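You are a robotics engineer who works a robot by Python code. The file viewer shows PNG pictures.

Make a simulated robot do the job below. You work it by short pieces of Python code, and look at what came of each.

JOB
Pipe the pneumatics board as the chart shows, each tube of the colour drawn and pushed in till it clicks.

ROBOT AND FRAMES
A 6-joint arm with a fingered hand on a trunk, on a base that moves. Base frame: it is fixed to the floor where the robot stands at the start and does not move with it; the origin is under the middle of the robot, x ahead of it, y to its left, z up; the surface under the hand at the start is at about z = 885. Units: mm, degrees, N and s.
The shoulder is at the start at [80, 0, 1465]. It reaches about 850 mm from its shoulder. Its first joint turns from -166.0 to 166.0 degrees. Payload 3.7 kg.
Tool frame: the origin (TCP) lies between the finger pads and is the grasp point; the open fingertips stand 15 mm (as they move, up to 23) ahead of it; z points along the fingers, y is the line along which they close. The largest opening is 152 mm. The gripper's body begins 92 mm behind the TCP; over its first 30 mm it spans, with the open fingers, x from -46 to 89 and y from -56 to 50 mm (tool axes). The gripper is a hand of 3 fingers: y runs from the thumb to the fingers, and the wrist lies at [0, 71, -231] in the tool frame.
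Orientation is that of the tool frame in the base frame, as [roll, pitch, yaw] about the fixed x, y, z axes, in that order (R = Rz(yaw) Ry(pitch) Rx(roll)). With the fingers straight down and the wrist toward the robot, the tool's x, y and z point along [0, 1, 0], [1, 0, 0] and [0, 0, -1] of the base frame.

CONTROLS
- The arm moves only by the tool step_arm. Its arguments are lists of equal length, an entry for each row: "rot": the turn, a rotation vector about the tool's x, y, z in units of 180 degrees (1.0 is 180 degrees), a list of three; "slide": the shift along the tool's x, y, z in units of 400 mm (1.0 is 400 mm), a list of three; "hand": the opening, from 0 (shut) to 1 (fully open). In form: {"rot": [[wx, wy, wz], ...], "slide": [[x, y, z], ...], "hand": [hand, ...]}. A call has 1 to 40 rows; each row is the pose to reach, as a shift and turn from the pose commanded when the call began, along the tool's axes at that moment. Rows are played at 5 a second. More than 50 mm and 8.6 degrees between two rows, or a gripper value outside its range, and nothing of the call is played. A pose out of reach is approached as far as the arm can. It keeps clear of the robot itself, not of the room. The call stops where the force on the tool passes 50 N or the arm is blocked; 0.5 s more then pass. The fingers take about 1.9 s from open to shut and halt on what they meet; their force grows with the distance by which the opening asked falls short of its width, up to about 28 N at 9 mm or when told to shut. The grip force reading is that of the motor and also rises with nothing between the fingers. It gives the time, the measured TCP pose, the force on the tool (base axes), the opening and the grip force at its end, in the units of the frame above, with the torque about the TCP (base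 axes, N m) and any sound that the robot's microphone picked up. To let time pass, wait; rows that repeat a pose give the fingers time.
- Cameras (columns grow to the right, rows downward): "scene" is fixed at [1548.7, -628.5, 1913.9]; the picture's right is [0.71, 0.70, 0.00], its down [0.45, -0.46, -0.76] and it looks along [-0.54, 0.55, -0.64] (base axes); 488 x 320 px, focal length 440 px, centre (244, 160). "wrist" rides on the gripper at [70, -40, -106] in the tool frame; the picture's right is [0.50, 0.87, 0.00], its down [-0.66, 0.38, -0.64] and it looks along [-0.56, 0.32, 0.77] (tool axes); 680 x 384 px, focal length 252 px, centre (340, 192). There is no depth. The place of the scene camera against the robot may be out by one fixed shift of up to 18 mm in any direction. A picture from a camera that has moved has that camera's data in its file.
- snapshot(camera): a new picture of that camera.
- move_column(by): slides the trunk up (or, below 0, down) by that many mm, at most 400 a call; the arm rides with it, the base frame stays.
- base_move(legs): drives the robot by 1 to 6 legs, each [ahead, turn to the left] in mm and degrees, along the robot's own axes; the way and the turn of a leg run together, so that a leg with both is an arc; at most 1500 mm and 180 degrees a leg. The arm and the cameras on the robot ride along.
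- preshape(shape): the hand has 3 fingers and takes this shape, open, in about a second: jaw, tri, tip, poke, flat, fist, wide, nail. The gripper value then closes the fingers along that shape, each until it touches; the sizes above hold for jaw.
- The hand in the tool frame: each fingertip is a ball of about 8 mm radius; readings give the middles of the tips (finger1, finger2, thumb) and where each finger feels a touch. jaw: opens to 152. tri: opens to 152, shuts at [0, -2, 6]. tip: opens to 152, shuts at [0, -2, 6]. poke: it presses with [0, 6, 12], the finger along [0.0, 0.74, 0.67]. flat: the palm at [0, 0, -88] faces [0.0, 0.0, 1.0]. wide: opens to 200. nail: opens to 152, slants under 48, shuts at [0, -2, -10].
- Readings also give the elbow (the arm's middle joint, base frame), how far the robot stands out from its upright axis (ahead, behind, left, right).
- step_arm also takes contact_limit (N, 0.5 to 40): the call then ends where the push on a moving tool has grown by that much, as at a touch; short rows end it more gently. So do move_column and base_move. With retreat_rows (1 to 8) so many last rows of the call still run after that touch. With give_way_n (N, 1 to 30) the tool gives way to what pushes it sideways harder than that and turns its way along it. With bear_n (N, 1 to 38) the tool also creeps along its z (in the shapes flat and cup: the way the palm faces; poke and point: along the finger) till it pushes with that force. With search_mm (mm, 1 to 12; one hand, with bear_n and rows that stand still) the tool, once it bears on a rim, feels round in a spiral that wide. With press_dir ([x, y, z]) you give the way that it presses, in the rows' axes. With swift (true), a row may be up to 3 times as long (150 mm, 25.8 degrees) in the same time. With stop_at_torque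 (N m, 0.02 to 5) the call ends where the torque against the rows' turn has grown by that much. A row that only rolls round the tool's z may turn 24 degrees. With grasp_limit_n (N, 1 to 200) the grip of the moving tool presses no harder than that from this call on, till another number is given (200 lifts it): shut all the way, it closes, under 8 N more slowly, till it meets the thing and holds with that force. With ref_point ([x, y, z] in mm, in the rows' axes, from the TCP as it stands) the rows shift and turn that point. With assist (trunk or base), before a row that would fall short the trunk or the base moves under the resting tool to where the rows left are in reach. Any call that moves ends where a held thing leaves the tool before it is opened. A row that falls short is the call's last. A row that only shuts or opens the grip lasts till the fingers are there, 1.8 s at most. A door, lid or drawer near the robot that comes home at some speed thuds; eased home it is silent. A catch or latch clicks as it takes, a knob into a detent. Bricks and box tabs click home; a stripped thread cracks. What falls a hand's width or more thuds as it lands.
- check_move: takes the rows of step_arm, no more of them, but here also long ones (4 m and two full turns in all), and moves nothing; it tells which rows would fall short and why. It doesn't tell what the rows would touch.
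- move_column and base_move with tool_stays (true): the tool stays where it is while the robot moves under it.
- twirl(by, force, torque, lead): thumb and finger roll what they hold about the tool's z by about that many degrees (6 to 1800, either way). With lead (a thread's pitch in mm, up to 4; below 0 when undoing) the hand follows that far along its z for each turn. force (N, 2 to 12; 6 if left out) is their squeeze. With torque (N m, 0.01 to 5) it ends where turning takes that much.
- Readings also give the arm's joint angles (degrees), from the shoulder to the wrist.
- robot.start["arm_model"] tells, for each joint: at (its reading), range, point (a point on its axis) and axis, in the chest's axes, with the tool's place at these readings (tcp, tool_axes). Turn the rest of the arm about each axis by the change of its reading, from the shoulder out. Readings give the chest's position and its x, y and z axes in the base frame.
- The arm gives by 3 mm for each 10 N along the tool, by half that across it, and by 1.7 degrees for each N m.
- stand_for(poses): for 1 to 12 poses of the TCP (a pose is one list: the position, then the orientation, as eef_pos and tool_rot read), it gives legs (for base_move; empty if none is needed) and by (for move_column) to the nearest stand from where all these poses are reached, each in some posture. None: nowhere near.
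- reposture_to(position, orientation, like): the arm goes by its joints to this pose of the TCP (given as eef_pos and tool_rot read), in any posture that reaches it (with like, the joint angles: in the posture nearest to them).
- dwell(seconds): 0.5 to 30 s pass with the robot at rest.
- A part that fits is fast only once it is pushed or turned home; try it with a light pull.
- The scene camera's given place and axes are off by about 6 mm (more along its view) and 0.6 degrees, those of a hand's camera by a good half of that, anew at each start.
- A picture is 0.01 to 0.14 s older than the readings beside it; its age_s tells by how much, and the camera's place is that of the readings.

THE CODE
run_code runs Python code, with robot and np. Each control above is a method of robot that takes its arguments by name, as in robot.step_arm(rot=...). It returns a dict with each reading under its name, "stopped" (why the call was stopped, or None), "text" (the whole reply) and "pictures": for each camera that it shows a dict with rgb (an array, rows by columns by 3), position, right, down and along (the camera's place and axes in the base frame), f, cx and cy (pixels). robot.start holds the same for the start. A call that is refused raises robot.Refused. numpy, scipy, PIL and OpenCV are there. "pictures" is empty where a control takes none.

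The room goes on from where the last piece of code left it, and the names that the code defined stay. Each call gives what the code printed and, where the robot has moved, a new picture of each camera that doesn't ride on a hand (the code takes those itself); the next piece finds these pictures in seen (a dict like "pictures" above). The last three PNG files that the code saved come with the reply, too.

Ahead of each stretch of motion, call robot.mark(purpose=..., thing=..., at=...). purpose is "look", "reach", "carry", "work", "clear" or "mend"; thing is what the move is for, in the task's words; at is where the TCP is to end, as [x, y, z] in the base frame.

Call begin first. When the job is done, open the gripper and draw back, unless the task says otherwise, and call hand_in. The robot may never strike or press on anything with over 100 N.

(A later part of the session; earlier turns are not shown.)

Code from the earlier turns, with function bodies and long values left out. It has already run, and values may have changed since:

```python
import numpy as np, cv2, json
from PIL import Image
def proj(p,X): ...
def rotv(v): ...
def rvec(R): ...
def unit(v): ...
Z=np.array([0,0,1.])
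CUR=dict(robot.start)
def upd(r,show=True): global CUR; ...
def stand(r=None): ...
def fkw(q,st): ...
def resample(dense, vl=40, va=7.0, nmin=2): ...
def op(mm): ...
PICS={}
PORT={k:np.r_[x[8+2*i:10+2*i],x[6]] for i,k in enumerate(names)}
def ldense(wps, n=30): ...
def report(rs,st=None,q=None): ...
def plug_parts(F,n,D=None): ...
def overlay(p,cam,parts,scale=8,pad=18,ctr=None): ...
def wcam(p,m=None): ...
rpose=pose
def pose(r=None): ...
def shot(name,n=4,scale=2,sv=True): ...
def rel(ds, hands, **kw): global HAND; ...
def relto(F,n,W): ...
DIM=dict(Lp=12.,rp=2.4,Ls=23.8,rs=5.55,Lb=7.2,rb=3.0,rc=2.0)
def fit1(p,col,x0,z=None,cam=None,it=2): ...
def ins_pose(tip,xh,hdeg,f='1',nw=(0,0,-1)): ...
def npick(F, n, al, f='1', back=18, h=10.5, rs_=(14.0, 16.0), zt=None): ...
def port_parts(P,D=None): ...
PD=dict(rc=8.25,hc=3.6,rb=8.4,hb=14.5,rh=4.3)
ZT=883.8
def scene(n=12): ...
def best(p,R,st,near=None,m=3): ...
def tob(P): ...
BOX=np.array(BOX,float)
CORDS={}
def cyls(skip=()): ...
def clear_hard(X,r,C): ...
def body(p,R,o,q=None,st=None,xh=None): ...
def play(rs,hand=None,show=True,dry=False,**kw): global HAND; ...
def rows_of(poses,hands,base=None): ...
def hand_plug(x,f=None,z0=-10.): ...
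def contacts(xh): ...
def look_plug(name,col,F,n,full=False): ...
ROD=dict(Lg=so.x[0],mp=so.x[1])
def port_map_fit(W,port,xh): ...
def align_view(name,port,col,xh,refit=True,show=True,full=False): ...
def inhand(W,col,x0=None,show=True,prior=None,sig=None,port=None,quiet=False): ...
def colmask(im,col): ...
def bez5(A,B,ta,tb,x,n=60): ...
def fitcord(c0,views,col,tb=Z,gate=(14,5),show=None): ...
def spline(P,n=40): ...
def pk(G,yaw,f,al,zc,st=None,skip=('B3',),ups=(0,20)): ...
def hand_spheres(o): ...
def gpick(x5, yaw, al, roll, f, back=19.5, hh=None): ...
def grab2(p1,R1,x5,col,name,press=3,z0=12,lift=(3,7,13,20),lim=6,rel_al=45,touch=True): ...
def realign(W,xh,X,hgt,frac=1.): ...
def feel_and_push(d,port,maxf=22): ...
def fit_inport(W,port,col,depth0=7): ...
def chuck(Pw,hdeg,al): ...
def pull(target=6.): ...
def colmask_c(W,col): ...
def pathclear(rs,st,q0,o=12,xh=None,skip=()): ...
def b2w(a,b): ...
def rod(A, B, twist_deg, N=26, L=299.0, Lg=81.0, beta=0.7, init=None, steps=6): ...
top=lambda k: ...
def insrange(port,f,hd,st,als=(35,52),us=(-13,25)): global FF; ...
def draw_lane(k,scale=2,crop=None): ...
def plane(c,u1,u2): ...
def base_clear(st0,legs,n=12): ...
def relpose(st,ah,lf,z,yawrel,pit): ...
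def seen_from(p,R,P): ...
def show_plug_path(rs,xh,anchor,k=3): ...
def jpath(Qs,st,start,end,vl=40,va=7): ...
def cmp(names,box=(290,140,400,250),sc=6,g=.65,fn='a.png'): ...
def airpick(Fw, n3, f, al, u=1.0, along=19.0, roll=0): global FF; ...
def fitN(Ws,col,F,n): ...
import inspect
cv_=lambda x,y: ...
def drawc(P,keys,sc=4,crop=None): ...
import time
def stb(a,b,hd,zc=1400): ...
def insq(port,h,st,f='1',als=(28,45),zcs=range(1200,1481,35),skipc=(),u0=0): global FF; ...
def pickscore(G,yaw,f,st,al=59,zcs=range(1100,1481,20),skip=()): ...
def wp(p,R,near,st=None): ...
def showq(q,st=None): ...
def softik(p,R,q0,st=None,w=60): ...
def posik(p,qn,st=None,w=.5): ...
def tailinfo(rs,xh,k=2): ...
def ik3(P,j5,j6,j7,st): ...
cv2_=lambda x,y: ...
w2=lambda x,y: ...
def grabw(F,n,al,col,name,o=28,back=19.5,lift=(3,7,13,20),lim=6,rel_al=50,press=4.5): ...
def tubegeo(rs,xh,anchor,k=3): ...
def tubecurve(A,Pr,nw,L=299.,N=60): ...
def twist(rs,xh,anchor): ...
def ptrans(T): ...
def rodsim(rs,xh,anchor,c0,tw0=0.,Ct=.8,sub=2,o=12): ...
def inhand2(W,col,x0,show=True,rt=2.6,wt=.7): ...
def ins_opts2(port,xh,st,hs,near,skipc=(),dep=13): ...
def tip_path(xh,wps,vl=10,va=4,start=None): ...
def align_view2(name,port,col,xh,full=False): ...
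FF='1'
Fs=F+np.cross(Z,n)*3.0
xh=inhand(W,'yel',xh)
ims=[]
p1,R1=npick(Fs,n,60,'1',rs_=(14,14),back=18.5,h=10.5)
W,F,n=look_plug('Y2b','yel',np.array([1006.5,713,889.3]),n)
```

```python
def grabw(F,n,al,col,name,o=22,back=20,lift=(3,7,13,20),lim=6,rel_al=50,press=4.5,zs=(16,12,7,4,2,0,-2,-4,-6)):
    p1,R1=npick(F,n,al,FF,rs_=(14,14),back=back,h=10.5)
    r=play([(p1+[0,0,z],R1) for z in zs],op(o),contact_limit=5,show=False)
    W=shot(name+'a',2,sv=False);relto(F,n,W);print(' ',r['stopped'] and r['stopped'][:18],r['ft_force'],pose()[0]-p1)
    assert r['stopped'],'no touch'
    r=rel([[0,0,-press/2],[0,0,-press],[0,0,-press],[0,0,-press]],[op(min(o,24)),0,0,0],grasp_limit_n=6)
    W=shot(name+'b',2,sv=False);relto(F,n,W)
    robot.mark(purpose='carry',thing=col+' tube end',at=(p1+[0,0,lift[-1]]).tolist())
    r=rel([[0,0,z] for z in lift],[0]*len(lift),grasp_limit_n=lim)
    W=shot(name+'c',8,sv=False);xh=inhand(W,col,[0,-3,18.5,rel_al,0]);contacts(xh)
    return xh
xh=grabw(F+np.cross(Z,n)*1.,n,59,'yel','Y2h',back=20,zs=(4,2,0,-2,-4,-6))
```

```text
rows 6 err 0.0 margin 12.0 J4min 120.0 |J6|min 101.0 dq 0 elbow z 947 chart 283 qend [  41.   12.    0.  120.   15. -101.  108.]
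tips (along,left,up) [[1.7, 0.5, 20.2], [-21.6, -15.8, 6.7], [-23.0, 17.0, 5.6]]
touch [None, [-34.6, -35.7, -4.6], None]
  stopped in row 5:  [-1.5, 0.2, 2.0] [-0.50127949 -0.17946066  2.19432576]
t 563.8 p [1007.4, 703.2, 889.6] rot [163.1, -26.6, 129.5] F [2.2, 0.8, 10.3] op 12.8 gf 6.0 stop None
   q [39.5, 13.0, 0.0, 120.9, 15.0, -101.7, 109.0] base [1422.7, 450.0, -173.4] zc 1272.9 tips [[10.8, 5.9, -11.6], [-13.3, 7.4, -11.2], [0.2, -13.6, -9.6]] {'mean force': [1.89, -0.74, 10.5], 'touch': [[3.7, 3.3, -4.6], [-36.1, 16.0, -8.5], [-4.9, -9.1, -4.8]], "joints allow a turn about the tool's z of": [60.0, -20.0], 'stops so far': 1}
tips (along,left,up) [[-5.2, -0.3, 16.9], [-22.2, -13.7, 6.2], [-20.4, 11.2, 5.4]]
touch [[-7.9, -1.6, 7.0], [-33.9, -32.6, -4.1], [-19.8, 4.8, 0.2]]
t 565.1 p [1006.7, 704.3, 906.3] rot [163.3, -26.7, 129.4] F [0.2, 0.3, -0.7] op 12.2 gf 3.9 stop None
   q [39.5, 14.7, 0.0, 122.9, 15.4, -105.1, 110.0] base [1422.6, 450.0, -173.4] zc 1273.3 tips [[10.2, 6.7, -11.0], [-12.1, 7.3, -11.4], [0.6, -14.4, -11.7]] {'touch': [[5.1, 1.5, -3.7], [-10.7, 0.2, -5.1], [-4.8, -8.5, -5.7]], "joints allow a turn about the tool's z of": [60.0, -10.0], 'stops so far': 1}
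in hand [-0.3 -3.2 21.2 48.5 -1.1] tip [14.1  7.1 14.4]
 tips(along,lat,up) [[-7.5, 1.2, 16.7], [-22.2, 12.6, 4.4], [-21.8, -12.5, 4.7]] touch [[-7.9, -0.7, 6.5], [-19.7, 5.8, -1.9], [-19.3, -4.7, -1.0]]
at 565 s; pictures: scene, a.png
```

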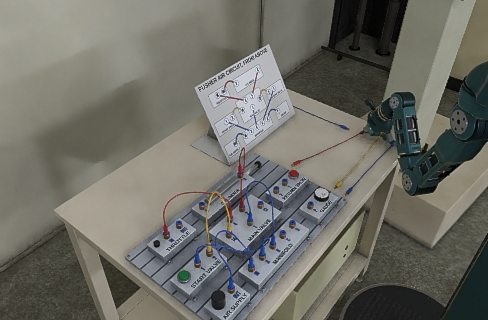

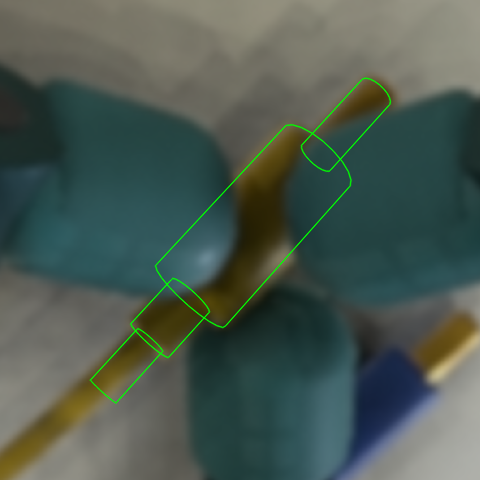

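```python
ZC=1380;sZ=stand()[:3]+(ZC,);dz=ZC-stand()[3];p0,R0=pose();p0=p0+[0,0,dz];q0=np.array(CUR['joint angles'],float)
HH=313;xa=xh.copy();xa[3]=43
p1,R1=ins_pose(PORT['re2']+[0,0,24],xa,HH);q1=best(p1,R1,sZ,near=[-10,50,0,60,60,-80,140]);showq(q1,sZ);showq(q0,sZ)
Qs=[q0]
for P_,j5,j6,j7 in (((950,660,1130),15,-105,112),((895,570,1215),15,-108,125),((880,450,1215),25,-108,140),((895,320,1150),42,-104,146),((925,215,1060),55,-95,143)):
    Qs.append(ik3(P_,j5,j6,j7,sZ));showq(Qs[-1],sZ)
rs=jpath(Qs+[q1],sZ,(p0,R0),(p1,R1),36,7);pathclear(rs,sZ,q0,12,xh);report(rs,sZ);tailinfo(rs,xa,2)
```

```text
[-5, 36, 0, 63, 69, -88, 141] [938. 167. 988.] [ 0.47 -0.5  -0.73]
[40, 15, 0, 123, 15, -105, 110] [1001.  698. 1013.] [-0.06  0.51 -0.86]
[32, 20, 0, 138, 15, -105, 112] [ 950.  660. 1130.] [-0.36  0.61 -0.71]
[20, 31, 0, 141, 15, -108, 125] [ 895.  570. 1215.] [-0.55  0.49 -0.68]
[11, 34, 0, 140, 25, -108, 140] [ 880.  450. 1215.] [-0.61  0.18 -0.77]
[3, 31, 0, 128, 42, -104, 146] [ 895.  320. 1150.] [-0.39 -0.17 -0.91]
[-4, 28, 0, 105, 55, -95, 143] [ 925.  215. 1060.] [-0.   -0.37 -0.93]
 hard [138, 151, 149, 147, 147, 149, 155, 162, 167, 170, 173, 173, 172, 169, 166, 163, 160, 157, 136, 108, 82, 61, 45, 31, 25, 23]
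 cord [464, 461, 457, 452, 445, 438, 428, 417, 403, 378, 353, 327, 296, 263, 231, 200, 170, 141, 116, 96, 81, 67, 59, 44, 37, 35]
 J4 63.0 142.0 J6 -109.0 -88.0 J7 110.0 146.0 err 0.0 rows 26
rows 26 err 0.0 margin 5.0 J4min 63.0 |J6|min 88.0 dq 10 elbow z 1059 chart 149 qend [ -5.  36.   0.  63.  69. -88. 141.]
  p [1000, 701, 1029] exit 278 pitch -14 free tip [1011, 612, 718]
  p [974, 685, 1091] exit 282 pitch -7 free tip [992, 599, 775]
  p [944, 653, 1146] exit 287 pitch -3 free tip [967, 572, 826]
  p [915, 612, 1193] exit 290 pitch -4 free tip [942, 532, 873]
  p [893, 552, 1218] exit 294 pitch -9 free tip [927, 472, 903]
  p [884, 483, 1218] exit 302 pitch -17 free tip [931, 405, 910]
  p [884, 416, 1204] exit 312 pitch -23 free tip [946, 345, 902]
  p [891, 355, 1170] exit 321 pitch -32 free tip [966, 293, 877]
  p [903, 297, 1134] exit 330 pitch -41 free tip [988, 246, 848]
  p [917, 243, 1092] exit 338 pitch -51 free tip [1010, 205, 815]
  p [930, 207, 1043] exit 343 pitch -63 free tip [1024, 171, 782]
  p [937, 184, 1007] exit 347 pitch -76 free tip [1012, 137, 776]
  p [938, 169, 989] exit 351 pitch -88 free tip [986, 119, 779]
  p [938, 167, 988] exit 139 pitch -90 free tip [981, 117, 780]
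at 565 s; pictures: none, as the robot has not moved
```

```python
NT=24;DT=342./NT
def ground(P):
    Bq=tob(P);h=np.full(len(P),ZT)
    for b in BOX[1:]:
        m=(Bq[:,0]>b[0,0])&(Bq[:,0]<b[1,0])&(Bq[:,1]>b[0,1])&(Bq[:,1]<b[1,1])&(P[:,2]>b[1,2]-6);h[m]=np.maximum(h[m],b[1,2])
    h[(Bq[:,0]>200)|(Bq[:,1]>755)|(Bq[:,1]<-320)]=0
    return h
def tailsim(roots,X0,mu=.8,hands=None,eps=.15,it=25):
    # roots: list of (rear point, leaving direction); X0: NT nodes after the root
    B=ROD['Lg']**3;n_=NT;X=X0.copy();w=np.full(n_,DT);w[-4:]=[DT/2,ROD['mp']*.45,ROD['mp']*.45,ROD['mp']*.1];rad=np.full(n_,2.);rad[-4:]=[3,5.5,5.5,2.4]
    kb=np.full(n_,B/DT**3);kb[0]*=2;kb[-2:]*=60;kb[-3]*=2
    D2=np.zeros((n_,n_+2))
    for i in range(n_): D2[i,i:i+3]=[1,-2,1]
    K=D2.T@(kb[:,None]*D2);Kf=np.kron(K[2:,2:],np.eye(3));ks=3000.;kc=300.;Nf=np.zeros(n_);out=[];idx=np.arange(n_)
    for k,(P0,t0) in enumerate(roots):
        Xp=X.copy();G0=np.array([P0-t0*DT,P0]);HX=None if hands is None or hands[k] is None else hands[k]
        for outer in range(3):
            gh=ground(X)+rad
            def EG(X,hess=False):
                Y=np.r_[G0,X];E=.5*np.sum(kb[:,None]*(D2@Y)**2)+w@X[:,2];g=(K@Y)[2:];g[:,2]+=w
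                e=np.diff(Y[1:],axis=0);l=np.linalg.norm(e,axis=1);u=e/l[:,None];f=ks*(l-DT);E+=.5*f@(l-DT);g+=f[:,None]*u;g[:-1]-=(f[:,None]*u)[1:]
                c=np.maximum(0,gh-X[:,2]);E+=.5*kc*c@c;g[:,2]-=kc*c
                d=(X-Xp)[:,:2];s=np.sqrt((d*d).sum(1)+eps**2);E+=mu*Nf@s;g[:,:2]+=(mu*Nf/s)[:,None]*d
                dv=X-Xp;E+=.5*.02*np.sum(dv*dv);g+=.02*dv
                if HX is not None:
                    V=X[2:,None]-HX[None,:,:3];dd=np.linalg.norm(V,axis=2);pen=np.maximum(0,HX[:,3]+2-dd);E+=.5*30*np.sum(pen**2);U=V/dd[:,:,None];g[2:]-=30*(pen[:,:,None]*U).sum(1)
                if not hess: return E
                H=Kf+.02*np.eye(3*n_);uu=u[:,:,None]*u[:,None,:];He=ks*uu+(np.maximum(f,0)/l)[:,None,None]*(np.eye(3)-uu);H4=np.zeros((n_,n_,3,3));H4[idx,idx]+=He;H4[idx[:-1],idx[:-1]]+=He[1:];H4[idx[:-1],idx[1:]]-=He[1:];H4[idx[1:],idx[:-1]]-=He[1:]
                H4[idx,idx,2,2]+=kc*(c>0);H4[idx,idx,0,0]+=mu*Nf/s;H4[idx,idx,1,1]+=mu*Nf/s
                if HX is not None: H4[idx[2:],idx[2:]]+=30*np.einsum('ij,ijk,ijl->ikl',(pen>0)*1.,U,U)
                return E,g,H+H4.transpose(0,2,1,3).reshape(3*n_,3*n_)
            for j in range(it):
                E,g,H=EG(X,True);dx=-np.linalg.solve(H,g.ravel()).reshape(-1,3);a=min(1,8/np.abs(dx).max())
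                while EG(X+a*dx)>E and a>1e-3: a*=.5
                X=X+a*dx
                if np.abs(a*dx).max()<.01: break
            Nf=.5*Nf+.5*kc*np.maximum(0,gh-X[:,2]) if outer<2 else kc*np.maximum(0,gh-X[:,2])
        out.append(X.copy())
    return out
def densify(rs,sub):
    D=[rs[0]]
    for (pa,Ra),(pb,Rb) in zip(rs[:-1],rs[1:]):
        m=max(1,int(np.ceil(max(np.linalg.norm(pb-pa)/sub,np.degrees(np.linalg.norm(rvec(Rb@Ra.T)))/4))))
        for u in np.linspace(0,1,m+1)[1:]: D.append((pa+(pb-pa)*u,rotv(rvec(Rb@Ra.T)*u)@Ra))
    return D
def tailpose(X):
    n_=unit(X[-1]-X[-4]);G=X[-1]-n_*31.5;return G.round().astype(int).tolist(),'b',round(tob(G)[1]),'yaw',round(np.degrees(np.arctan2(n_[1],n_[0]))%360),'pitch',round(np.degrees(np.arcsin(n_[2])))
def carrysim(rs,xh,tip0,port=None,mu=.8,k=10):
    Fh,nh=hand_plug(xh);D=densify(rs,6);roots=[(p+R@(Fh-31*nh),-R@nh) for p,R in D];HS=hand_spheres(12);hands=[np.c_[HS[:,:3]@R.T+p,HS[:,3]] for p,R in D]
    if port: roots+=[(PORT[port]+31*Z,Z)]*6;hands+=[None]*6
    a=roots[0][0];X0=a+np.linspace(0,1,NT+1)[1:,None]*unit(np.array(tip0)-a)*342
    o=tailsim(roots,X0,mu,hands)
    for i in list(range(0,len(D),k))+[len(D)-1,len(o)-1]: print('  ',roots[i][0].round().astype(int).tolist(),*tailpose(o[i]))
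    return o
# replay of the red tube's carry, to check the model
sR=stand()[:3]+(1420,);qa=np.array([23.7,59.4,0,43.5,8.4,-69.1,114.2]);pa,Ra,_=fkw(qa,sR);xr=np.array([-.4,-2.5,20.7,47,0])
pb,Rb=ins_pose(PORT['cyB']+[0,0,24],np.array([-.5,-3.4,20.5,42,-.4]),200);qb=best(pb,Rb,sR,near=[0,40,0,70,0,-90,-90])
Qr=[qa]+[ik3(*a_,sR) for a_ in (((755,630,1175),5,-94,72),((772,540,1232),-3,-105,12),((780,425,1218),-17,-107,-44),((790,275,1130),-38,-93,-73),((803,172,1045),-52,-76,-77))]+[qb]
rr=[(pa-[0,0,178],Ra),(pa,Ra)]+jpath(Qr,sR,(pa,Ra),(pb,Rb),36,7)[:37]
t0=time.time();o=carrysim(rr,xr,(761,337,889),k=14);print(time.time()-t0)
```

```text
[723, 666, 911] [758, 360, 889] b 369 yaw 277 pitch 4
   [723, 666, 995] [755, 387, 889] b 397 yaw 276 pitch 3
   [723, 666, 1078] [750, 433, 893] b 443 yaw 276 pitch -13
   [746, 639, 1132] [757, 450, 902] b 459 yaw 262 pitch -29
   [776, 610, 1177] [778, 485, 909] b 492 yaw 246 pitch -46
   [793, 568, 1215] [832, 559, 917] b 560 yaw 239 pitch -83
   [787, 519, 1231] [834, 554, 939] b 555 yaw 41 pitch -89
   [787, 462, 1228] [826, 523, 947] b 525 yaw 62 pitch -89
   [790, 394, 1204] [815, 472, 935] b 475 yaw 72 pitch -88
   [789, 329, 1170] [801, 429, 917] b 434 yaw 74 pitch -85
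   [791, 263, 1134] [797, 417, 913] b 422 yaw 71 pitch -61
   [797, 199, 1089] [797, 402, 905] b 408 yaw 80 pitch -38
   [800, 174, 1064] [795, 392, 901] b 398 yaw 81 pitch -29
   [800, 174, 1064] [795, 392, 901] b 398 yaw 81 pitch -29
2.3164803981781006
at 565 s; pictures: none, as the robot has not moved
```

```python
xq=np.array([-.3,-1.6,20.9,46.2,0.]);pA,RA=ins_pose(PORT['cyB']+[10,-48,62],xq,203);r5=resample(ldense([rr[-1],(pA,RA)]),16,5)[:5]
rr2=rr+r5+[ins_pose(PORT['cyB']+[0,0,22],xq,203),ins_pose(PORT['cyB']+[0,0,-12],xr,203)]
for mu in (.5,1.):
    print(mu);o=carrysim(rr2,xr,(761,337,889),'cyB',mu=mu,k=400);print(o[-1][::3].round().tolist())
```

```text
0.5
   [723, 666, 911] [758, 360, 889] b 370 yaw 277 pitch 4
   [806, 136, 974] [770, 323, 890] b 331 yaw 56 pitch -4
   [806, 136, 974] [770, 324, 890] b 332 yaw 55 pitch -4
[[803.0, 138.0, 987.0], [773.0, 153.0, 1009.0], [739.0, 174.0, 995.0], [720.0, 197.0, 965.0], [716.0, 224.0, 933.0], [727.0, 256.0, 908.0], [748.0, 291.0, 895.0], [772.0, 326.0, 890.0]]
1.0
   [723, 666, 911] [758, 360, 889] b 369 yaw 277 pitch 4
   [806, 136, 974] [775, 324, 890] b 332 yaw 57 pitch -4
   [806, 136, 974] [775, 325, 890] b 333 yaw 57 pitch -4
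[[804.0, 138.0, 987.0], [773.0, 153.0, 1009.0], [740.0, 174.0, 996.0], [722.0, 197.0, 965.0], [720.0, 225.0, 932.0], [733.0, 257.0, 908.0], [753.0, 291.0, 895.0], [776.0, 327.0, 890.0]]
at 565 s; pictures: none, as the robot has not moved
```

```python
for mu in (.1,.2,.3):
    print(mu);o=carrysim(rr2,xr,(761,337,889),'cyB',mu=mu,k=400);print(o[-1][::3].round().tolist())
print(ROD, CORDS.keys())
```

```text
0.1
   [723, 666, 911] [758, 361, 889] b 370 yaw 276 pitch 4
   [806, 136, 974] [737, 383, 889] b 394 yaw 102 pitch -1
   [806, 136, 974] [738, 384, 889] b 396 yaw 105 pitch -1
[[805.0, 140.0, 987.0], [795.0, 175.0, 1003.0], [785.0, 212.0, 986.0], [777.0, 242.0, 957.0], [769.0, 272.0, 928.0], [759.0, 307.0, 904.0], [748.0, 346.0, 892.0], [737.0, 387.0, 889.0]]
0.2
   [723, 666, 911] [758, 361, 889] b 370 yaw 277 pitch 4
   [806, 136, 974] [756, 385, 889] b 394 yaw 93 pitch -1
   [806, 136, 974] [757, 388, 889] b 397 yaw 101 pitch -1
[[805.0, 140.0, 987.0], [798.0, 175.0, 1004.0], [791.0, 213.0, 987.0], [785.0, 244.0, 957.0], [779.0, 274.0, 928.0], [772.0, 309.0, 904.0], [765.0, 349.0, 892.0], [757.0, 391.0, 889.0]]
0.3
   [723, 666, 911] [758, 360, 889] b 370 yaw 277 pitch 4
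   [806, 136, 974] [765, 326, 890] b 335 yaw 56 pitch -4
   [806, 136, 974] [764, 330, 890] b 339 yaw 56 pitch -4
[[803.0, 138.0, 987.0], [773.0, 154.0, 1008.0], [740.0, 177.0, 995.0], [721.0, 200.0, 965.0], [716.0, 228.0, 933.0], [724.0, 261.0, 908.0], [743.0, 297.0, 895.0], [766.0, 332.0, 890.0]]
{'Lg': np.float64(81.2672742326321), 'mp': np.float64(35.4697461655134)} dict_keys(['Y1', 'R1', 'B3', 'B2', 'B1', 'R2'])
at 565 s; pictures: none, as the robot has not moved
```

```python
def ypath(wps):
    Qs=[q0]+[ik3(*a_,sZ) for a_ in wps]
    for q in Qs[1:]: showq(q,sZ)
    rs=jpath(Qs+[q1],sZ,(p0,R0),(p1,R1),36,7);pathclear(rs,sZ,q0,12,xh);report(rs,sZ);return rs
rs=ypath((((965,685,1125),15,-104,112),((915,635,1212),15,-107,120),((900,530,1185),22,-106,135),((905,400,1120),36,-102,145),((920,270,1052),53,-95,145)))
full=[(p0-[0,0,dz],R0),(p0,R0)]+rs+[ins_pose(PORT['re2']+[0,0,-12],xa,HH)]
for mu in (.25,.45): o=carrysim(full,xa,(1043,351,889),'re2',mu=mu,k=12 if mu<.3 else 400)
```

```text
[36, 19, 0, 138, 15, -104, 112] [ 965.  685. 1125.] [-0.32  0.63 -0.71]
[28, 30, 0, 141, 15, -107, 120] [ 915.  635. 1212.] [-0.49  0.59 -0.65]
[19, 28, 0, 142, 22, -106, 135] [ 900.  530. 1185.] [-0.55  0.32 -0.77]
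[11, 23, 0, 134, 36, -102, 145] [ 905.  400. 1120.] [-0.42 -0.05 -0.91]
[2, 24, 0, 111, 53, -95, 145] [ 920.  270. 1052.] [-0.06 -0.36 -0.93]
 hard [139, 152, 150, 149, 150, 154, 161, 161, 158, 155, 153, 149, 146, 144, 143, 143, 142, 116, 93, 74, 57, 43, 34, 26, 23]
 cord [465, 464, 462, 459, 455, 451, 444, 432, 422, 392, 362, 331, 300, 269, 238, 206, 176, 149, 126, 105, 87, 71, 54, 39, 35]
 J4 63.0 142.0 J6 -107.0 -88.0 J7 110.0 145.0 err 0.0 rows 25
rows 25 err 0.0 margin 5.0 J4min 63.0 |J6|min 88.0 dq 11 elbow z 1059 chart 149 qend [ -5.  36.   0.  63.  69. -88. 141.]
   [1008, 683, 911] [1040, 377, 889] b 358 yaw 276 pitch 4
   [1008, 683, 982] [1038, 400, 889] b 382 yaw 276 pitch 5
   [999, 682, 1050] [1033, 437, 890] b 419 yaw 278 pitch -2
   [978, 672, 1113] [1024, 471, 898] b 454 yaw 284 pitch -22
   [948, 651, 1172] [1002, 512, 911] b 497 yaw 297 pitch -53
   [923, 608, 1209] [942, 546, 924] b 537 yaw 307 pitch -89
   [913, 542, 1197] [940, 481, 918] b 471 yaw 82 pitch -89
   [912, 479, 1177] [944, 464, 913] b 455 yaw 101 pitch -61
   [917, 420, 1146] [950, 447, 906] b 437 yaw 104 pitch -39
   [920, 358, 1122] [964, 414, 901] b 402 yaw 105 pitch -29
   [925, 301, 1094] [978, 386, 896] b 373 yaw 107 pitch -19
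   [936, 251, 1060] [989, 374, 893] b 360 yaw 112 pitch -12
   [944, 200, 1028] [992, 372, 892] b 358 yaw 115 pitch -10
   [939, 166, 986] [992, 379, 889] b 365 yaw 107 pitch -1
   [939, 166, 974] [994, 387, 889] b 373 yaw 106 pitch 0
   [939, 166, 974] [997, 414, 889] b 399 yaw 79 pitch -1
   [1008, 683, 911] [1040, 377, 889] b 358 yaw 276 pitch 4
   [939, 166, 974] [981, 383, 889] b 371 yaw 111 pitch 1
   [939, 166, 974] [981, 384, 889] b 371 yaw 112 pitch 1
at 565 s; pictures: none, as the robot has not moved
```

```python
robot.mark(purpose='carry',thing='yellow tube end to return valve port 2',at=p1.tolist())
r=rel([[0,0,4],[0,0,10]],[0,0],grasp_limit_n=13)
r=upd(robot.move_column(by=float(dz-10)));assert r['stopped'] is None and r['opening']>9.5
r=play(rs,0)
W,xh,X,d=align_view('re2_a','re2','yel',xa,full=True)
S=scene(8);Image.fromarray(cv2.resize(S['rgb'][60:260,160:440],None,fx=4,fy=4,interpolation=cv2.INTER_CUBIC)).save('b.png')
```

```text
t 566.0 p [1005.9, 704.7, 917.3] rot [163.3, -26.7, 129.4] F [0.3, -0.2, -0.7] op 11.0 gf 9.3 stop None
   q [39.6, 15.8, 0.0, 123.8, 15.5, -107.0, 110.6] base [1422.7, 450.0, -173.4] zc 1273.3 tips [[8.2, 5.3, -12.4], [-13.2, 7.4, -10.7], [0.5, -13.8, -9.6]] {'touch': [[2.5, 1.3, -4.9], [-10.4, 0.2, -4.0], [-5.6, -8.6, -5.2]], "joints allow a turn about the tool's z of": [60.0, -10.0], 'stops so far': 1}
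t 567.7 p [1005.6, 705.0, 1012.9] rot [163.3, -26.7, 129.4] F [0.8, -0.2, 0.1] op 10.9 gf 9.8 stop None
   q [39.6, 15.8, 0.0, 123.7, 15.5, -107.0, 110.6] base [1422.7, 450.0, -173.4] zc 1370.4 tips [[9.0, 5.0, -10.3], [-11.7, 7.2, -10.8], [0.5, -13.8, -9.6]] {'touch': [[3.7, 2.2, -3.4], [-9.3, -0.3, -3.9], [-5.3, -9.1, -4.9]], 'stops so far': 1}
rows 25 err 0.0 margin 4.0 J4min 65.0 |J6|min 89.0 dq 11 elbow z 1052 chart 149 qend [ -5.  36.   0.  65.  69. -89. 142.]
t 573.5 p [937.4, 166.2, 987.6] rot [-156.3, 36.7, 169.4] F [-0.8, -0.4, -0.7] op 10.9 gf 9.0 stop None
   q [-5.6, 37.1, 0.0, 63.7, 68.5, -88.3, 142.1] base [1422.7, 450.0, -173.4] zc 1370.4 tips [[9.1, 5.1, -10.7], [-11.7, 7.2, -10.8], [0.4, -13.8, -11.2]] {'touch': [[5.3, 1.9, -2.6], [-10.0, 0.4, -5.0], [-4.2, -9.8, -6.5]], "joints allow a turn about the tool's z of": [20.0, -40.0], 'stops so far': 1}
in hand [-0.4 -2.7 22.3 42.5 -1.7] tip [13.   5.9 17.1]
 tips(along,lat,up) [[-11.0, 0.6, 16.0], [-22.9, 12.5, 3.6], [-22.5, -11.8, 3.8]] touch [[-8.4, -0.2, 6.9], [-19.8, 5.8, -1.8], [-20.6, -5.9, -0.8]]
 port [939.  165.4 942.3] 0.14 map [938.8 165.7 942.6] tip-port [-1.3 -0.1 22.3] n [-0.    -0.012 -1.   ] eef-cam [-0.1 -0.7  0.9]
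at 573 s; pictures: scene, a.png, b.png
```

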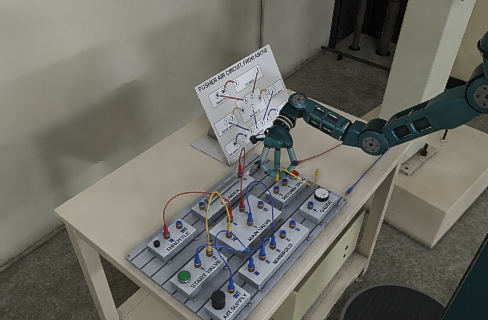

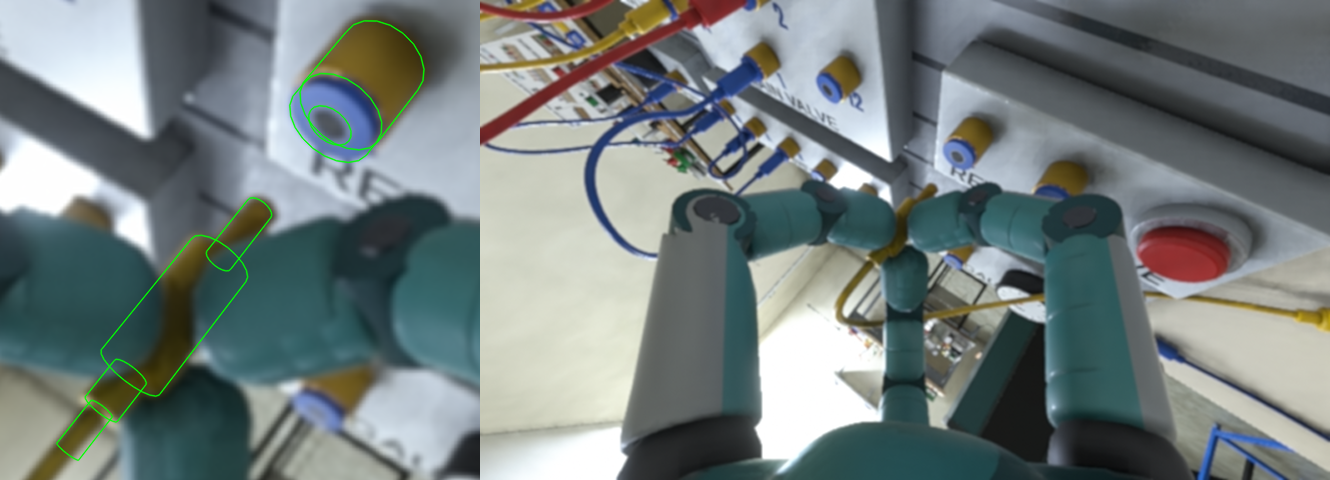

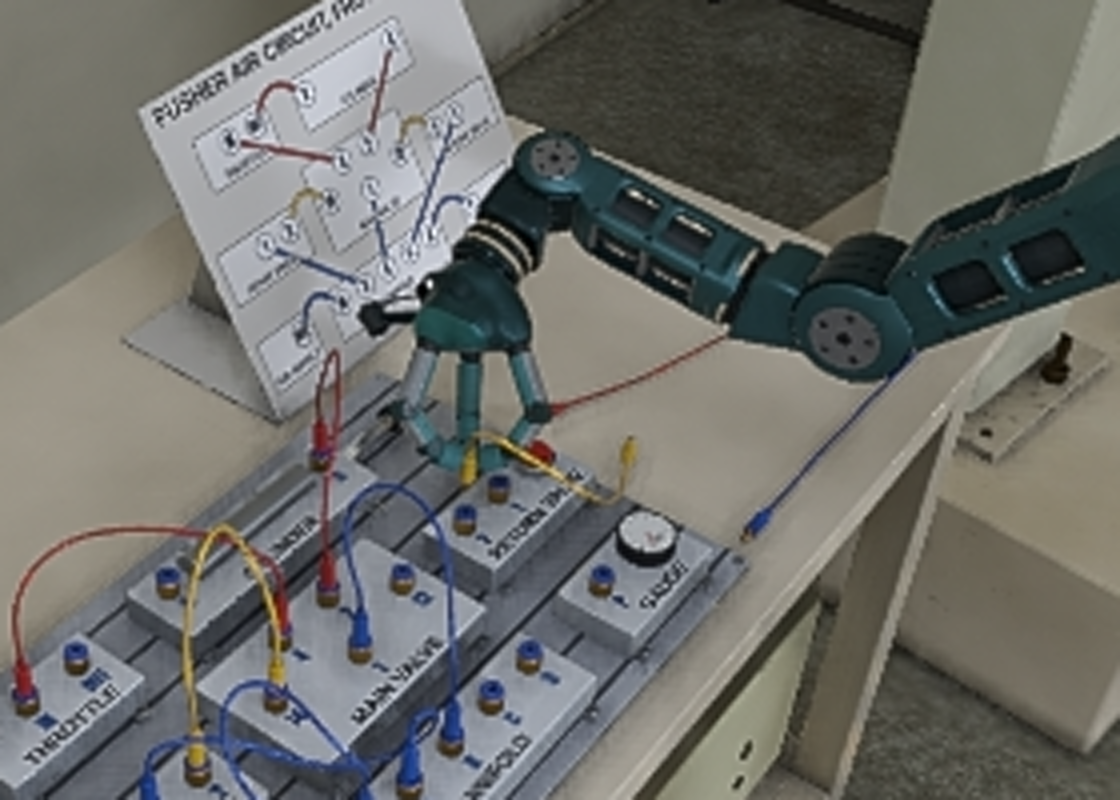

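```python
def realign(W,xh,X,hgt,frac=1.,**kw):
    Fh,nh=hand_plug(xh);p0,R0=W['tp'],W['tR'];nw=R0@nh;ax=np.cross(nw,-Z);ang=np.arcsin(np.linalg.norm(ax))*frac
    R1=rotv(unit(ax)*ang)@R0;p1=X+Z*hgt-R1@(Fh+nh*DIM['Lp'])
    rs=resample(ldense([(p0,R0),(p1,R1)]),10,4)
    ok=report(rs);assert ok
    return upd(robot.step_arm(**rows_of(rs,[0]*len(rs),(p0,R0)),**kw))
realign(W,xh,X,6,.8,grasp_limit_n=20)
W,xh,X2,d=align_view('re2_b','re2','yel',xh)
```

```text
rows 4 err 0.0 margin 26.0 J4min 62.0 |J6|min 88.0 dq 1 elbow z 1116 chart 141 qend [ -5.  36.   0.  62.  68. -88. 140.]
t 574.8 p [938.3, 167.8, 972.4] rot [-156.8, 37.1, 169.1] F [0.0, 0.4, -0.5] op 10.1 gf 13.8 stop None
   q [-5.7, 37.0, 0.0, 60.7, 68.3, -87.2, 139.5] base [1422.7, 450.0, -173.4] zc 1370.4 tips [[8.1, 3.9, -12.6], [-11.7, 7.2, -10.8], [0.4, -13.8, -11.2]] {'touch': [[2.1, 0.8, -4.4], [-8.1, -0.3, -5.7], [-4.1, -8.8, -6.1]], "joints allow a turn about the tool's z of": [30.0, -40.0], 'stops so far': 1}
in hand [-0.3 -2.4 22.5 38.4 -1.5] tip [11.4  5.2 18.5]
 tips(along,lat,up) [[-14.6, -0.1, 16.6], [-23.1, 12.4, 3.3], [-22.8, -11.8, 3.5]] touch [[-12.4, 0.2, 6.2], [-19.3, 4.2, -0.4], [-19.9, -5.2, -0.7]]
 port [939.1 164.6 942. ] 0.17 map [938.8 165.7 942.6] tip-port [ 1.  -1.7  6.7] n [ 0.054 -0.056 -0.997] eef-cam [0.1 2.  1.6]
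at 575 s; pictures: scene, a.png
```

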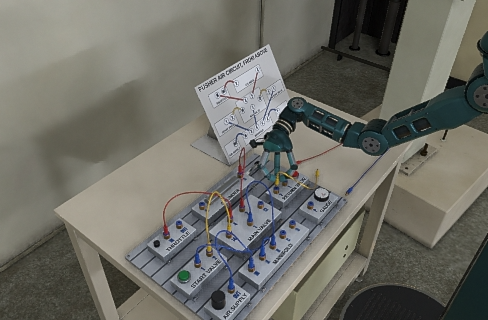

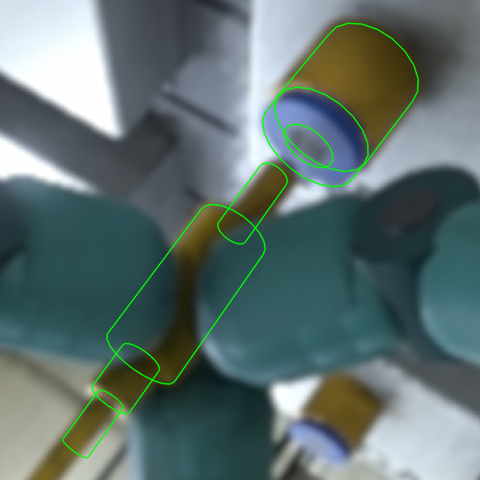

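```python
realign(W,xh,X2,4.5,.8)
W,xh,X2,d=align_view('re2_c','re2','yel',xh)
if np.hypot(*d[:2])<1.6:
    ok=feel_and_push(d,'re2')
    if ok: print(pull())
```

```text
rows 3 err 0.0 margin 28.0 J4min 63.0 |J6|min 87.0 dq 2 elbow z 1112 chart 142 qend [ -6.  35.   0.  66.  65. -87. 141.]
t 575.9 p [938.1, 168.2, 970.3] rot [-159.2, 34.1, 167.6] F [-0.3, 0.9, -0.3] op 10.0 gf 13.9 stop None
   q [-6.5, 35.9, 0.0, 64.7, 65.1, -87.3, 140.5] base [1422.7, 450.0, -173.4] zc 1370.4 tips [[9.2, 5.1, -11.2], [-11.7, 7.2, -10.8], [0.0, -13.8, -10.4]] {'touch': [[3.4, 0.7, -3.8], [-10.7, 0.1, -5.0], [-3.8, -8.5, -5.9]], "joints allow a turn about the tool's z of": [20.0, -50.0], 'stops so far': 1}
in hand [-0.  -2.  22.3 36.2 -0.4] tip [10.2  5.5 18.9]
 tips(along,lat,up) [[-12.9, -0.1, 16.9], [-22.7, 12.1, 2.9], [-22.5, -11.9, 2.4]] touch [[-11.2, -1.0, 6.7], [-19.6, 5.5, -2.7], [-19.2, -5.4, -0.8]]
 port [939. 166. 942.] 0.36 map [938.8 165.7 942.6] tip-port [1.  0.5 4.9] n [ 0.048 -0.028 -0.998] eef-cam [ 0.3 -0.3  1.4]
t 577.4 p [937.9, 166.3, 966.2] rot [-159.2, 34.1, 167.6] F [0.3, -0.2, 0.3] op 10.6 gf 20.2 stop stopped in row 5: the force on the tool changed by as much as was asked; the commanded pose now lies on the row's line, as far along as the tool got
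   q [-6.6, 36.1, 0.0, 63.3, 65.1, -86.7, 139.5] base [1422.7, 450.0, -173.4] zc 1370.3 tips [[9.2, 5.1, -11.2], [-11.7, 7.2, -10.8], [0.0, -13.8, -10.4]] {'touch': [[3.9, 2.0, -4.1], [-8.5, -0.3, -6.0], [-3.1, -8.9, -7.1]], "joints allow a turn about the tool's z of": [30.0, -40.0], 'stops so far': 1, 'stopped in row 5': "the force on the tool changed by as much as was asked; the commanded pose now lies on the row's line, as far along as the tool got"}
  depth -1.1
  NOT IN
at 577 s; pictures: scene, a.png
```

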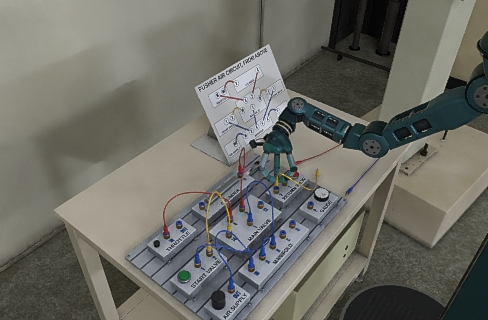

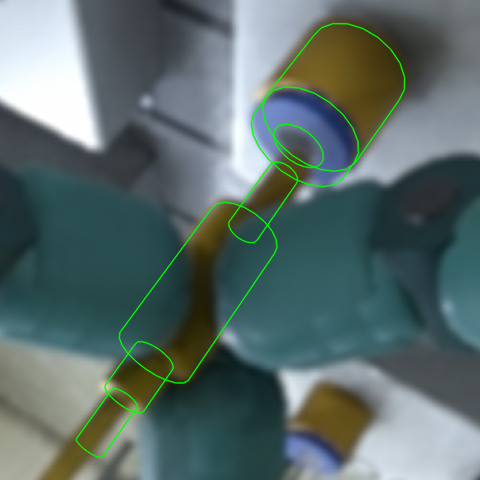

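```python
W,x_,X3,d=align_view('re2_d','re2','yel',xh,show=False)
cam=wcam(W);u,v=proj(cam,X3);Fh,nh=hand_plug(x_);Fw=W['tp']+W['tR']@Fh;nw=W['tR']@nh
im=overlay(W,cam,list(port_parts(X3))+list(plug_parts(Fw,nw)),pad=6)
raw=cv2.resize(W['rgb'][int(v)-20:int(v)+28,int(u)-28:int(u)+20],(480,480),interpolation=cv2.INTER_CUBIC)
Image.fromarray(np.hstack([im,np.clip(raw*1.3,0,255).astype(np.uint8)])).save('a.png')
tip=Fw+nw*12;o_=cam['position'] if 'position' in cam else None;ray_=unit(tip-o_);print('ray',ray_.round(2));
for zz in (0,.5,1): print(zz,(tip+ray_*((X3[2]+zz-tip[2])/ray_[2])-X3).round(2))
```

```text
in hand [-0.2 -1.1 21.6 35.6 -0.4] tip [10.3  5.5 18. ]
 tips(along,lat,up) [[-12.4, 0.1, 16.0], [-22.1, 12.3, 1.9], [-21.8, -11.7, 1.4]] touch [[-10.2, 0.1, 6.9], [-18.7, 4.2, -1.7], [-19.3, -5.9, -0.7]]
 port [939.2 164.9 942.6] 0.28 map [938.8 165.7 942.6] tip-port [-0.8 -0.3  1.4] n [ 0.055 -0.036 -0.998] eef-cam [1.1 0.1 0.9]
ray [ 0.83 -0.19 -0.53]
0 [ 1.42 -0.83  0.  ]
0.5 [ 0.64 -0.65  0.5 ]
1 [-0.14 -0.48  1.  ]
at 577 s; pictures: a.png
```

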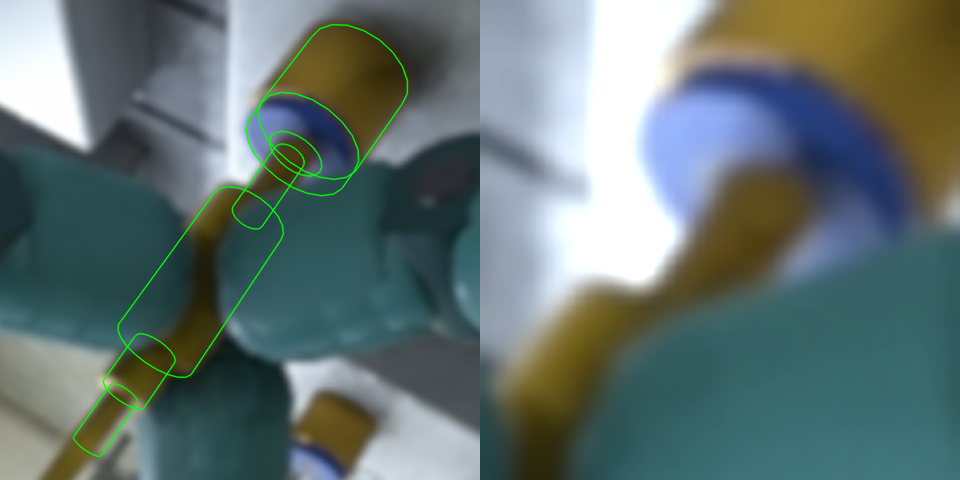

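```python
W=shot('re2_d',24,sv=False);cam=wcam(W);X3,uv,rr=port_map_fit(W,'re2',x_);u,v=proj(cam,X3);u0,v0=int(u)-22,int(v)-18;sc=20
raw=np.clip(cv2.resize(W['rgb'][v0:v0+42,u0:u0+42].astype(np.float32),None,fx=sc,fy=sc,interpolation=cv2.INTER_CUBIC)*1.25,0,255).astype(np.uint8).copy()
def dot(P,c=(0,255,0),r=2):
    a,b=proj(cam,P);cv2.circle(raw,(int((a-u0+.5)*sc),int((b-v0+.5)*sc)),r,c,-1)
for t in np.linspace(0,2*np.pi,25):
    e=np.array([np.cos(t),np.sin(t),0])
    dot(X3+e*2.4,(255,0,0));dot(X3+e*7.5)
side=unit(np.cross(ray_,Z))
for z in range(0,13,2):
    for s_ in (-1,1): dot(X3+side*2.4*s_+Z*z-np.array([.055,-.036,0])*z,(255,0,0))
dot(X3,(255,255,255),4);dot(X3+[2,0,0],(0,255,255),4);dot(X3+[0,2,0],(255,0,255),4)
Image.fromarray(raw).save('a.png');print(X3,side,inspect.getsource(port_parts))
```

```text
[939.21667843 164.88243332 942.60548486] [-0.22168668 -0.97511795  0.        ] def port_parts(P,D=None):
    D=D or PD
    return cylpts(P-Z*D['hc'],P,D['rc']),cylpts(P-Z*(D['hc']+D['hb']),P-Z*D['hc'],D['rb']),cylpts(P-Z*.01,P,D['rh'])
at 577 s; pictures: a.png
```

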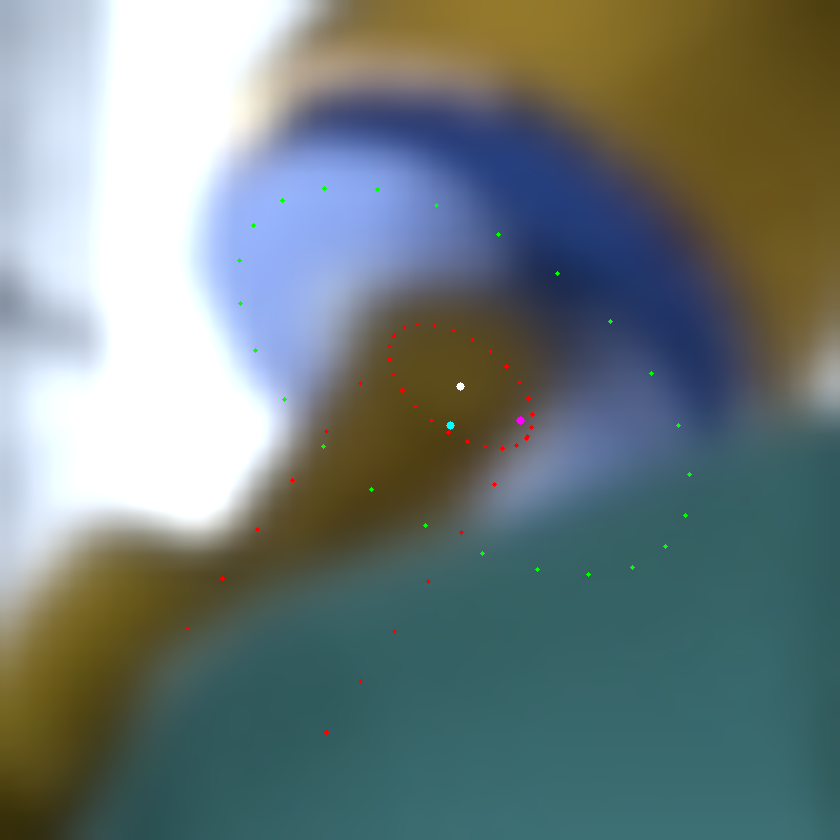

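```python
xh=x_;Fh,nh=hand_plug(xh);p0,R0=pose();t_=Fh+nh*12;nw=R0@nh;ax=np.cross(nw,-Z);R1=rotv(unit(ax)*np.arcsin(np.linalg.norm(ax))*.7)@R0
tip=p0+R0@t_;sh=np.array([1.0,.3,0])
rs=[(tip+[0,0,1.2]-R0@t_,R0),(tip+sh+[0,0,1.2]-R1@t_,R1),(tip+sh+[0,0,1.2]-R1@t_,R1)]+[(tip+sh-[0,0,z]-R1@t_,R1) for z in (1,3,5,7,9,11)]
z0=rs[1][0][2]-1.2
r=play(rs,0,contact_limit=5);print('depth',z0-pose()[0][2],z0-rpose(CUR)[0][2])
```

```text
rows 9 err 0.0 margin 28.0 J4min 65.0 |J6|min 86.0 dq 4 elbow z 1107 chart 142 qend [ -7.  34.   0.  66.  63. -86. 139.]
t 579.3 p [938.8, 166.6, 965.9] rot [-160.1, 31.4, 167.1] F [0.1, -0.1, 0.3] op 10.7 gf 20.1 stop stopped in row 7: the force on the tool changed by as much as was asked; the commanded pose now lies on the row's line, as far along as the tool got
   q [-7.2, 34.7, 0.0, 67.3, 63.3, -86.7, 140.2] base [1422.7, 450.0, -173.4] zc 1370.3 tips [[9.2, 5.1, -11.2], [-11.7, 7.2, -10.8], [0.0, -13.8, -10.4]] {'touch': [[3.8, 1.9, -3.8], [-9.1, 1.0, -6.0], [-3.1, -8.0, -7.0]], "joints allow a turn about the tool's z of": [30.0, -50.0], 'stops so far': 1, 'stopped in row 7': "the force on the tool changed by as much as was asked; the commanded pose now lies on the row's line, as far along as the tool got"}
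depth 0.04293742917923282 -0.4723845357332266
at 579 s; pictures: scene
```

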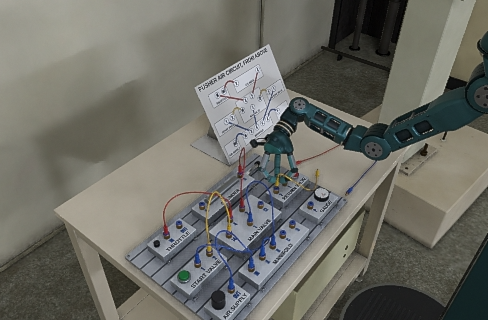

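```python
def zoomtip(name,port,xh,n=24,sc=16,half=26):
    W=shot(name,n,sv=False);cam=wcam(W);X3,uv,rr=port_map_fit(W,port,xh);u,v=proj(cam,X3);u0,v0=int(u)-half-4,int(v)-half+6
    raw=np.clip(cv2.resize(W['rgb'][v0:v0+2*half,u0:u0+2*half].astype(np.float32),None,fx=sc,fy=sc,interpolation=cv2.INTER_CUBIC)*1.2,0,255).astype(np.uint8).copy()
    def dot(P,c=(0,255,0),r=2):
        a,b=proj(cam,P);cv2.circle(raw,(int((a-u0+.5)*sc),int((b-v0+.5)*sc)),r,c,-1)
    for t in np.linspace(0,2*np.pi,25):
        e=np.array([np.cos(t),np.sin(t),0]);dot(X3+e*2.4,(255,0,0));dot(X3+e*PD['rc']);dot(X3+e*PD['rc']-Z*PD['hc'],(255,255,0),1)
    side=unit(np.cross(X3-cam['position'],Z))
    for z in range(0,13,2):
        for s_ in (-1,1): dot(X3+side*2.4*s_+Z*z,(255,0,0))
    dot(X3,(255,255,255),4);dot(X3+[2,0,0],(0,255,255),4);dot(X3+[0,2,0],(255,0,255),4)
    Image.fromarray(raw).save('a.png');print(X3,rr);return W,X3
W,X3=zoomtip('re2_e','re2',xh);print(PD)
X,r_=body(*pose(),10,np.array(CUR['joint angles']),stand());c=clear_hard(X,r_,cyls(skip=('re2',)));print(np.sort(c)[:5].round(),np.argsort(c)[:5])
x_=inhand(W,'yel',xh,show=False,port=PORT['re2']);Fh,nh=hand_plug(x_);print(W['tp']+W['tR']@(Fh+nh*12)-X3,W['tR']@nh)
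```

```text
[939.51163596 165.44628407 942.69160098] 0.2822028074232077
{'rc': 8.25, 'hc': 3.6, 'rb': 8.4, 'hb': 14.5, 'rh': 4.3}
[15. 19. 20. 26. 27.] [11 12 10 13  9]
in hand [-0.  -1.  21.5 35.6 -0.5] tip [10.3  5.6 17.9]
[-0.35033972  0.3292792   1.38505893] [ 0.01343273 -0.01341228 -0.99981236]
at 579 s; pictures: a.png
```

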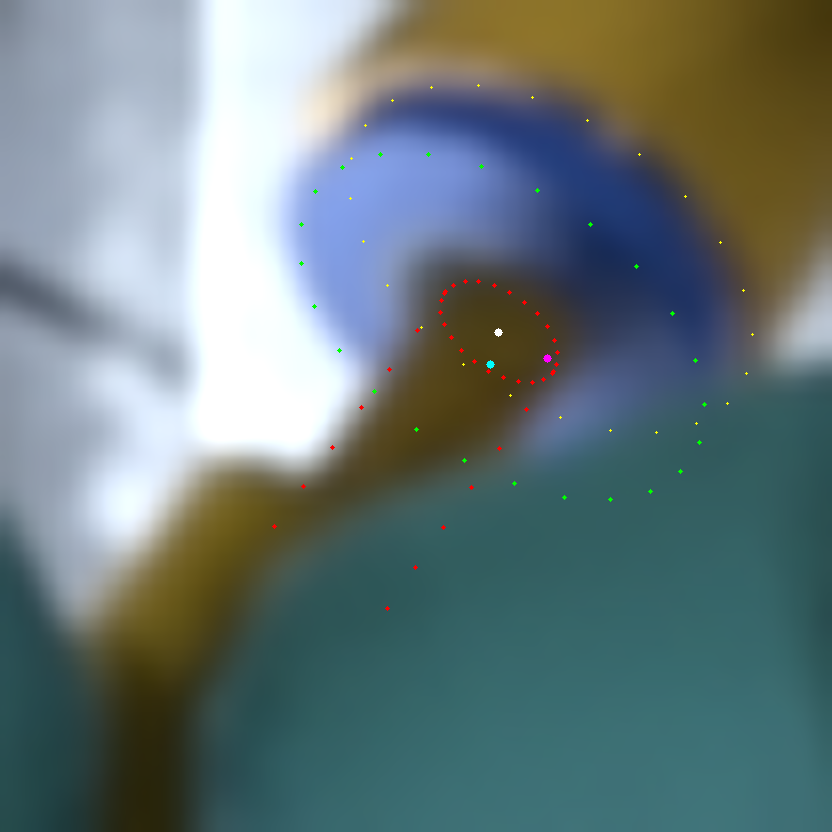

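```python
def retry(sh,lift=1.2):
    z0=pose()[0][2]
    r=rel([[0,0,lift],[sh[0],sh[1],lift],[sh[0],sh[1],lift]]+[[sh[0],sh[1],-z] for z in (1,3,5,7,9,11)],[0]*9,contact_limit=5)
    d_=z0-pose()[0][2];print('depth',round(d_,1),r.get('heard'));return d_
dep=retry((-1.1,.2))
```

```text
t 581.1 p [937.7, 166.4, 964.7] rot [-160.2, 31.4, 167.0] F [0.0, -0.4, 0.0] op 10.1 gf 20.4 stop stopped in row 7: the force on the tool changed by as much as was asked; the commanded pose now lies on the row's line, as far along as the tool got
   q [-7.2, 35.0, 0.0, 66.6, 63.2, -86.6, 139.9] base [1422.7, 450.0, -173.4] zc 1370.3 tips [[9.2, 5.1, -11.2], [-11.7, 7.2, -10.8], [0.0, -13.8, -10.4]] {'touch': [[3.5, 3.0, -3.6], [-9.3, 1.4, -6.6], [-3.1, -8.5, -7.0]], "joints allow a turn about the tool's z of": [30.0, -50.0], 'stops so far': 1, 'stopped in row 7': "the force on the tool changed by as much as was asked; the commanded pose now lies on the row's line, as far along as the tool got"}
depth 1.8 None
at 581 s; pictures: scene
```

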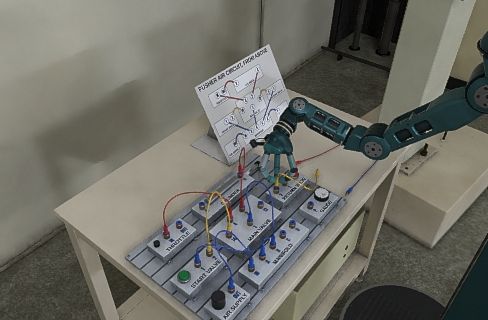

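```python
dep=retry((-1.0,.2),lift=.5)
```

```text
t 583.0 p [935.2, 167.8, 964.5] rot [-160.1, 31.4, 167.1] F [0.3, -0.3, 0.6] op 10.1 gf 20.2 stop stopped in row 7: the force on the tool changed by as much as was asked; the commanded pose now lies on the row's line, as far along as the tool got
   q [-7.1, 35.2, 0.0, 66.1, 63.3, -86.6, 139.5] base [1422.7, 450.0, -173.4] zc 1370.3 tips [[7.9, 5.2, -11.2], [-11.7, 7.2, -10.8], [0.0, -13.8, -10.4]] {'touch': [[2.5, 1.8, -3.9], [-9.3, 1.1, -5.9], [-4.0, -7.9, -8.9]], "joints allow a turn about the tool's z of": [30.0, -50.0], 'stops so far': 1, 'stopped in row 7': "the force on the tool changed by as much as was asked; the commanded pose now lies on the row's line, as far along as the tool got"}
depth 0.2 None
at 583 s; pictures: scene
```

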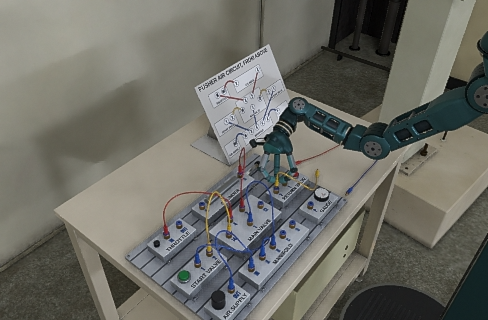

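```python
W,X3=zoomtip('re2_f','re2',xh)
x_=inhand(W,'yel',xh,show=False,port=PORT['re2']);Fh,nh=hand_plug(x_);print(W['tp']+W['tR']@(Fh+nh*12)-X3,W['tR']@nh)
cam=wcam(W);Image.fromarray(np.hstack([overlay(PICS[k],wcam(PICS[k]),list(port_parts(PORT['re2']))+[p_ for p_ in plug_parts(PORT['re2']+[0,0,12],-Z)],pad=6) for k in ('re2_e','re2_f')])).save('b.png')
```

```text
[939.7223755  165.70029789 942.16718777] 0.22572978970608154
in hand [ 0.3 -0.  20.9 29.3  0.2] tip [ 7.7  4.9 18.7]
[-0.19673533 -0.80077288  0.75542524] [ 0.09674684 -0.08674149 -0.99151674]
at 583 s; pictures: a.png, b.png
```

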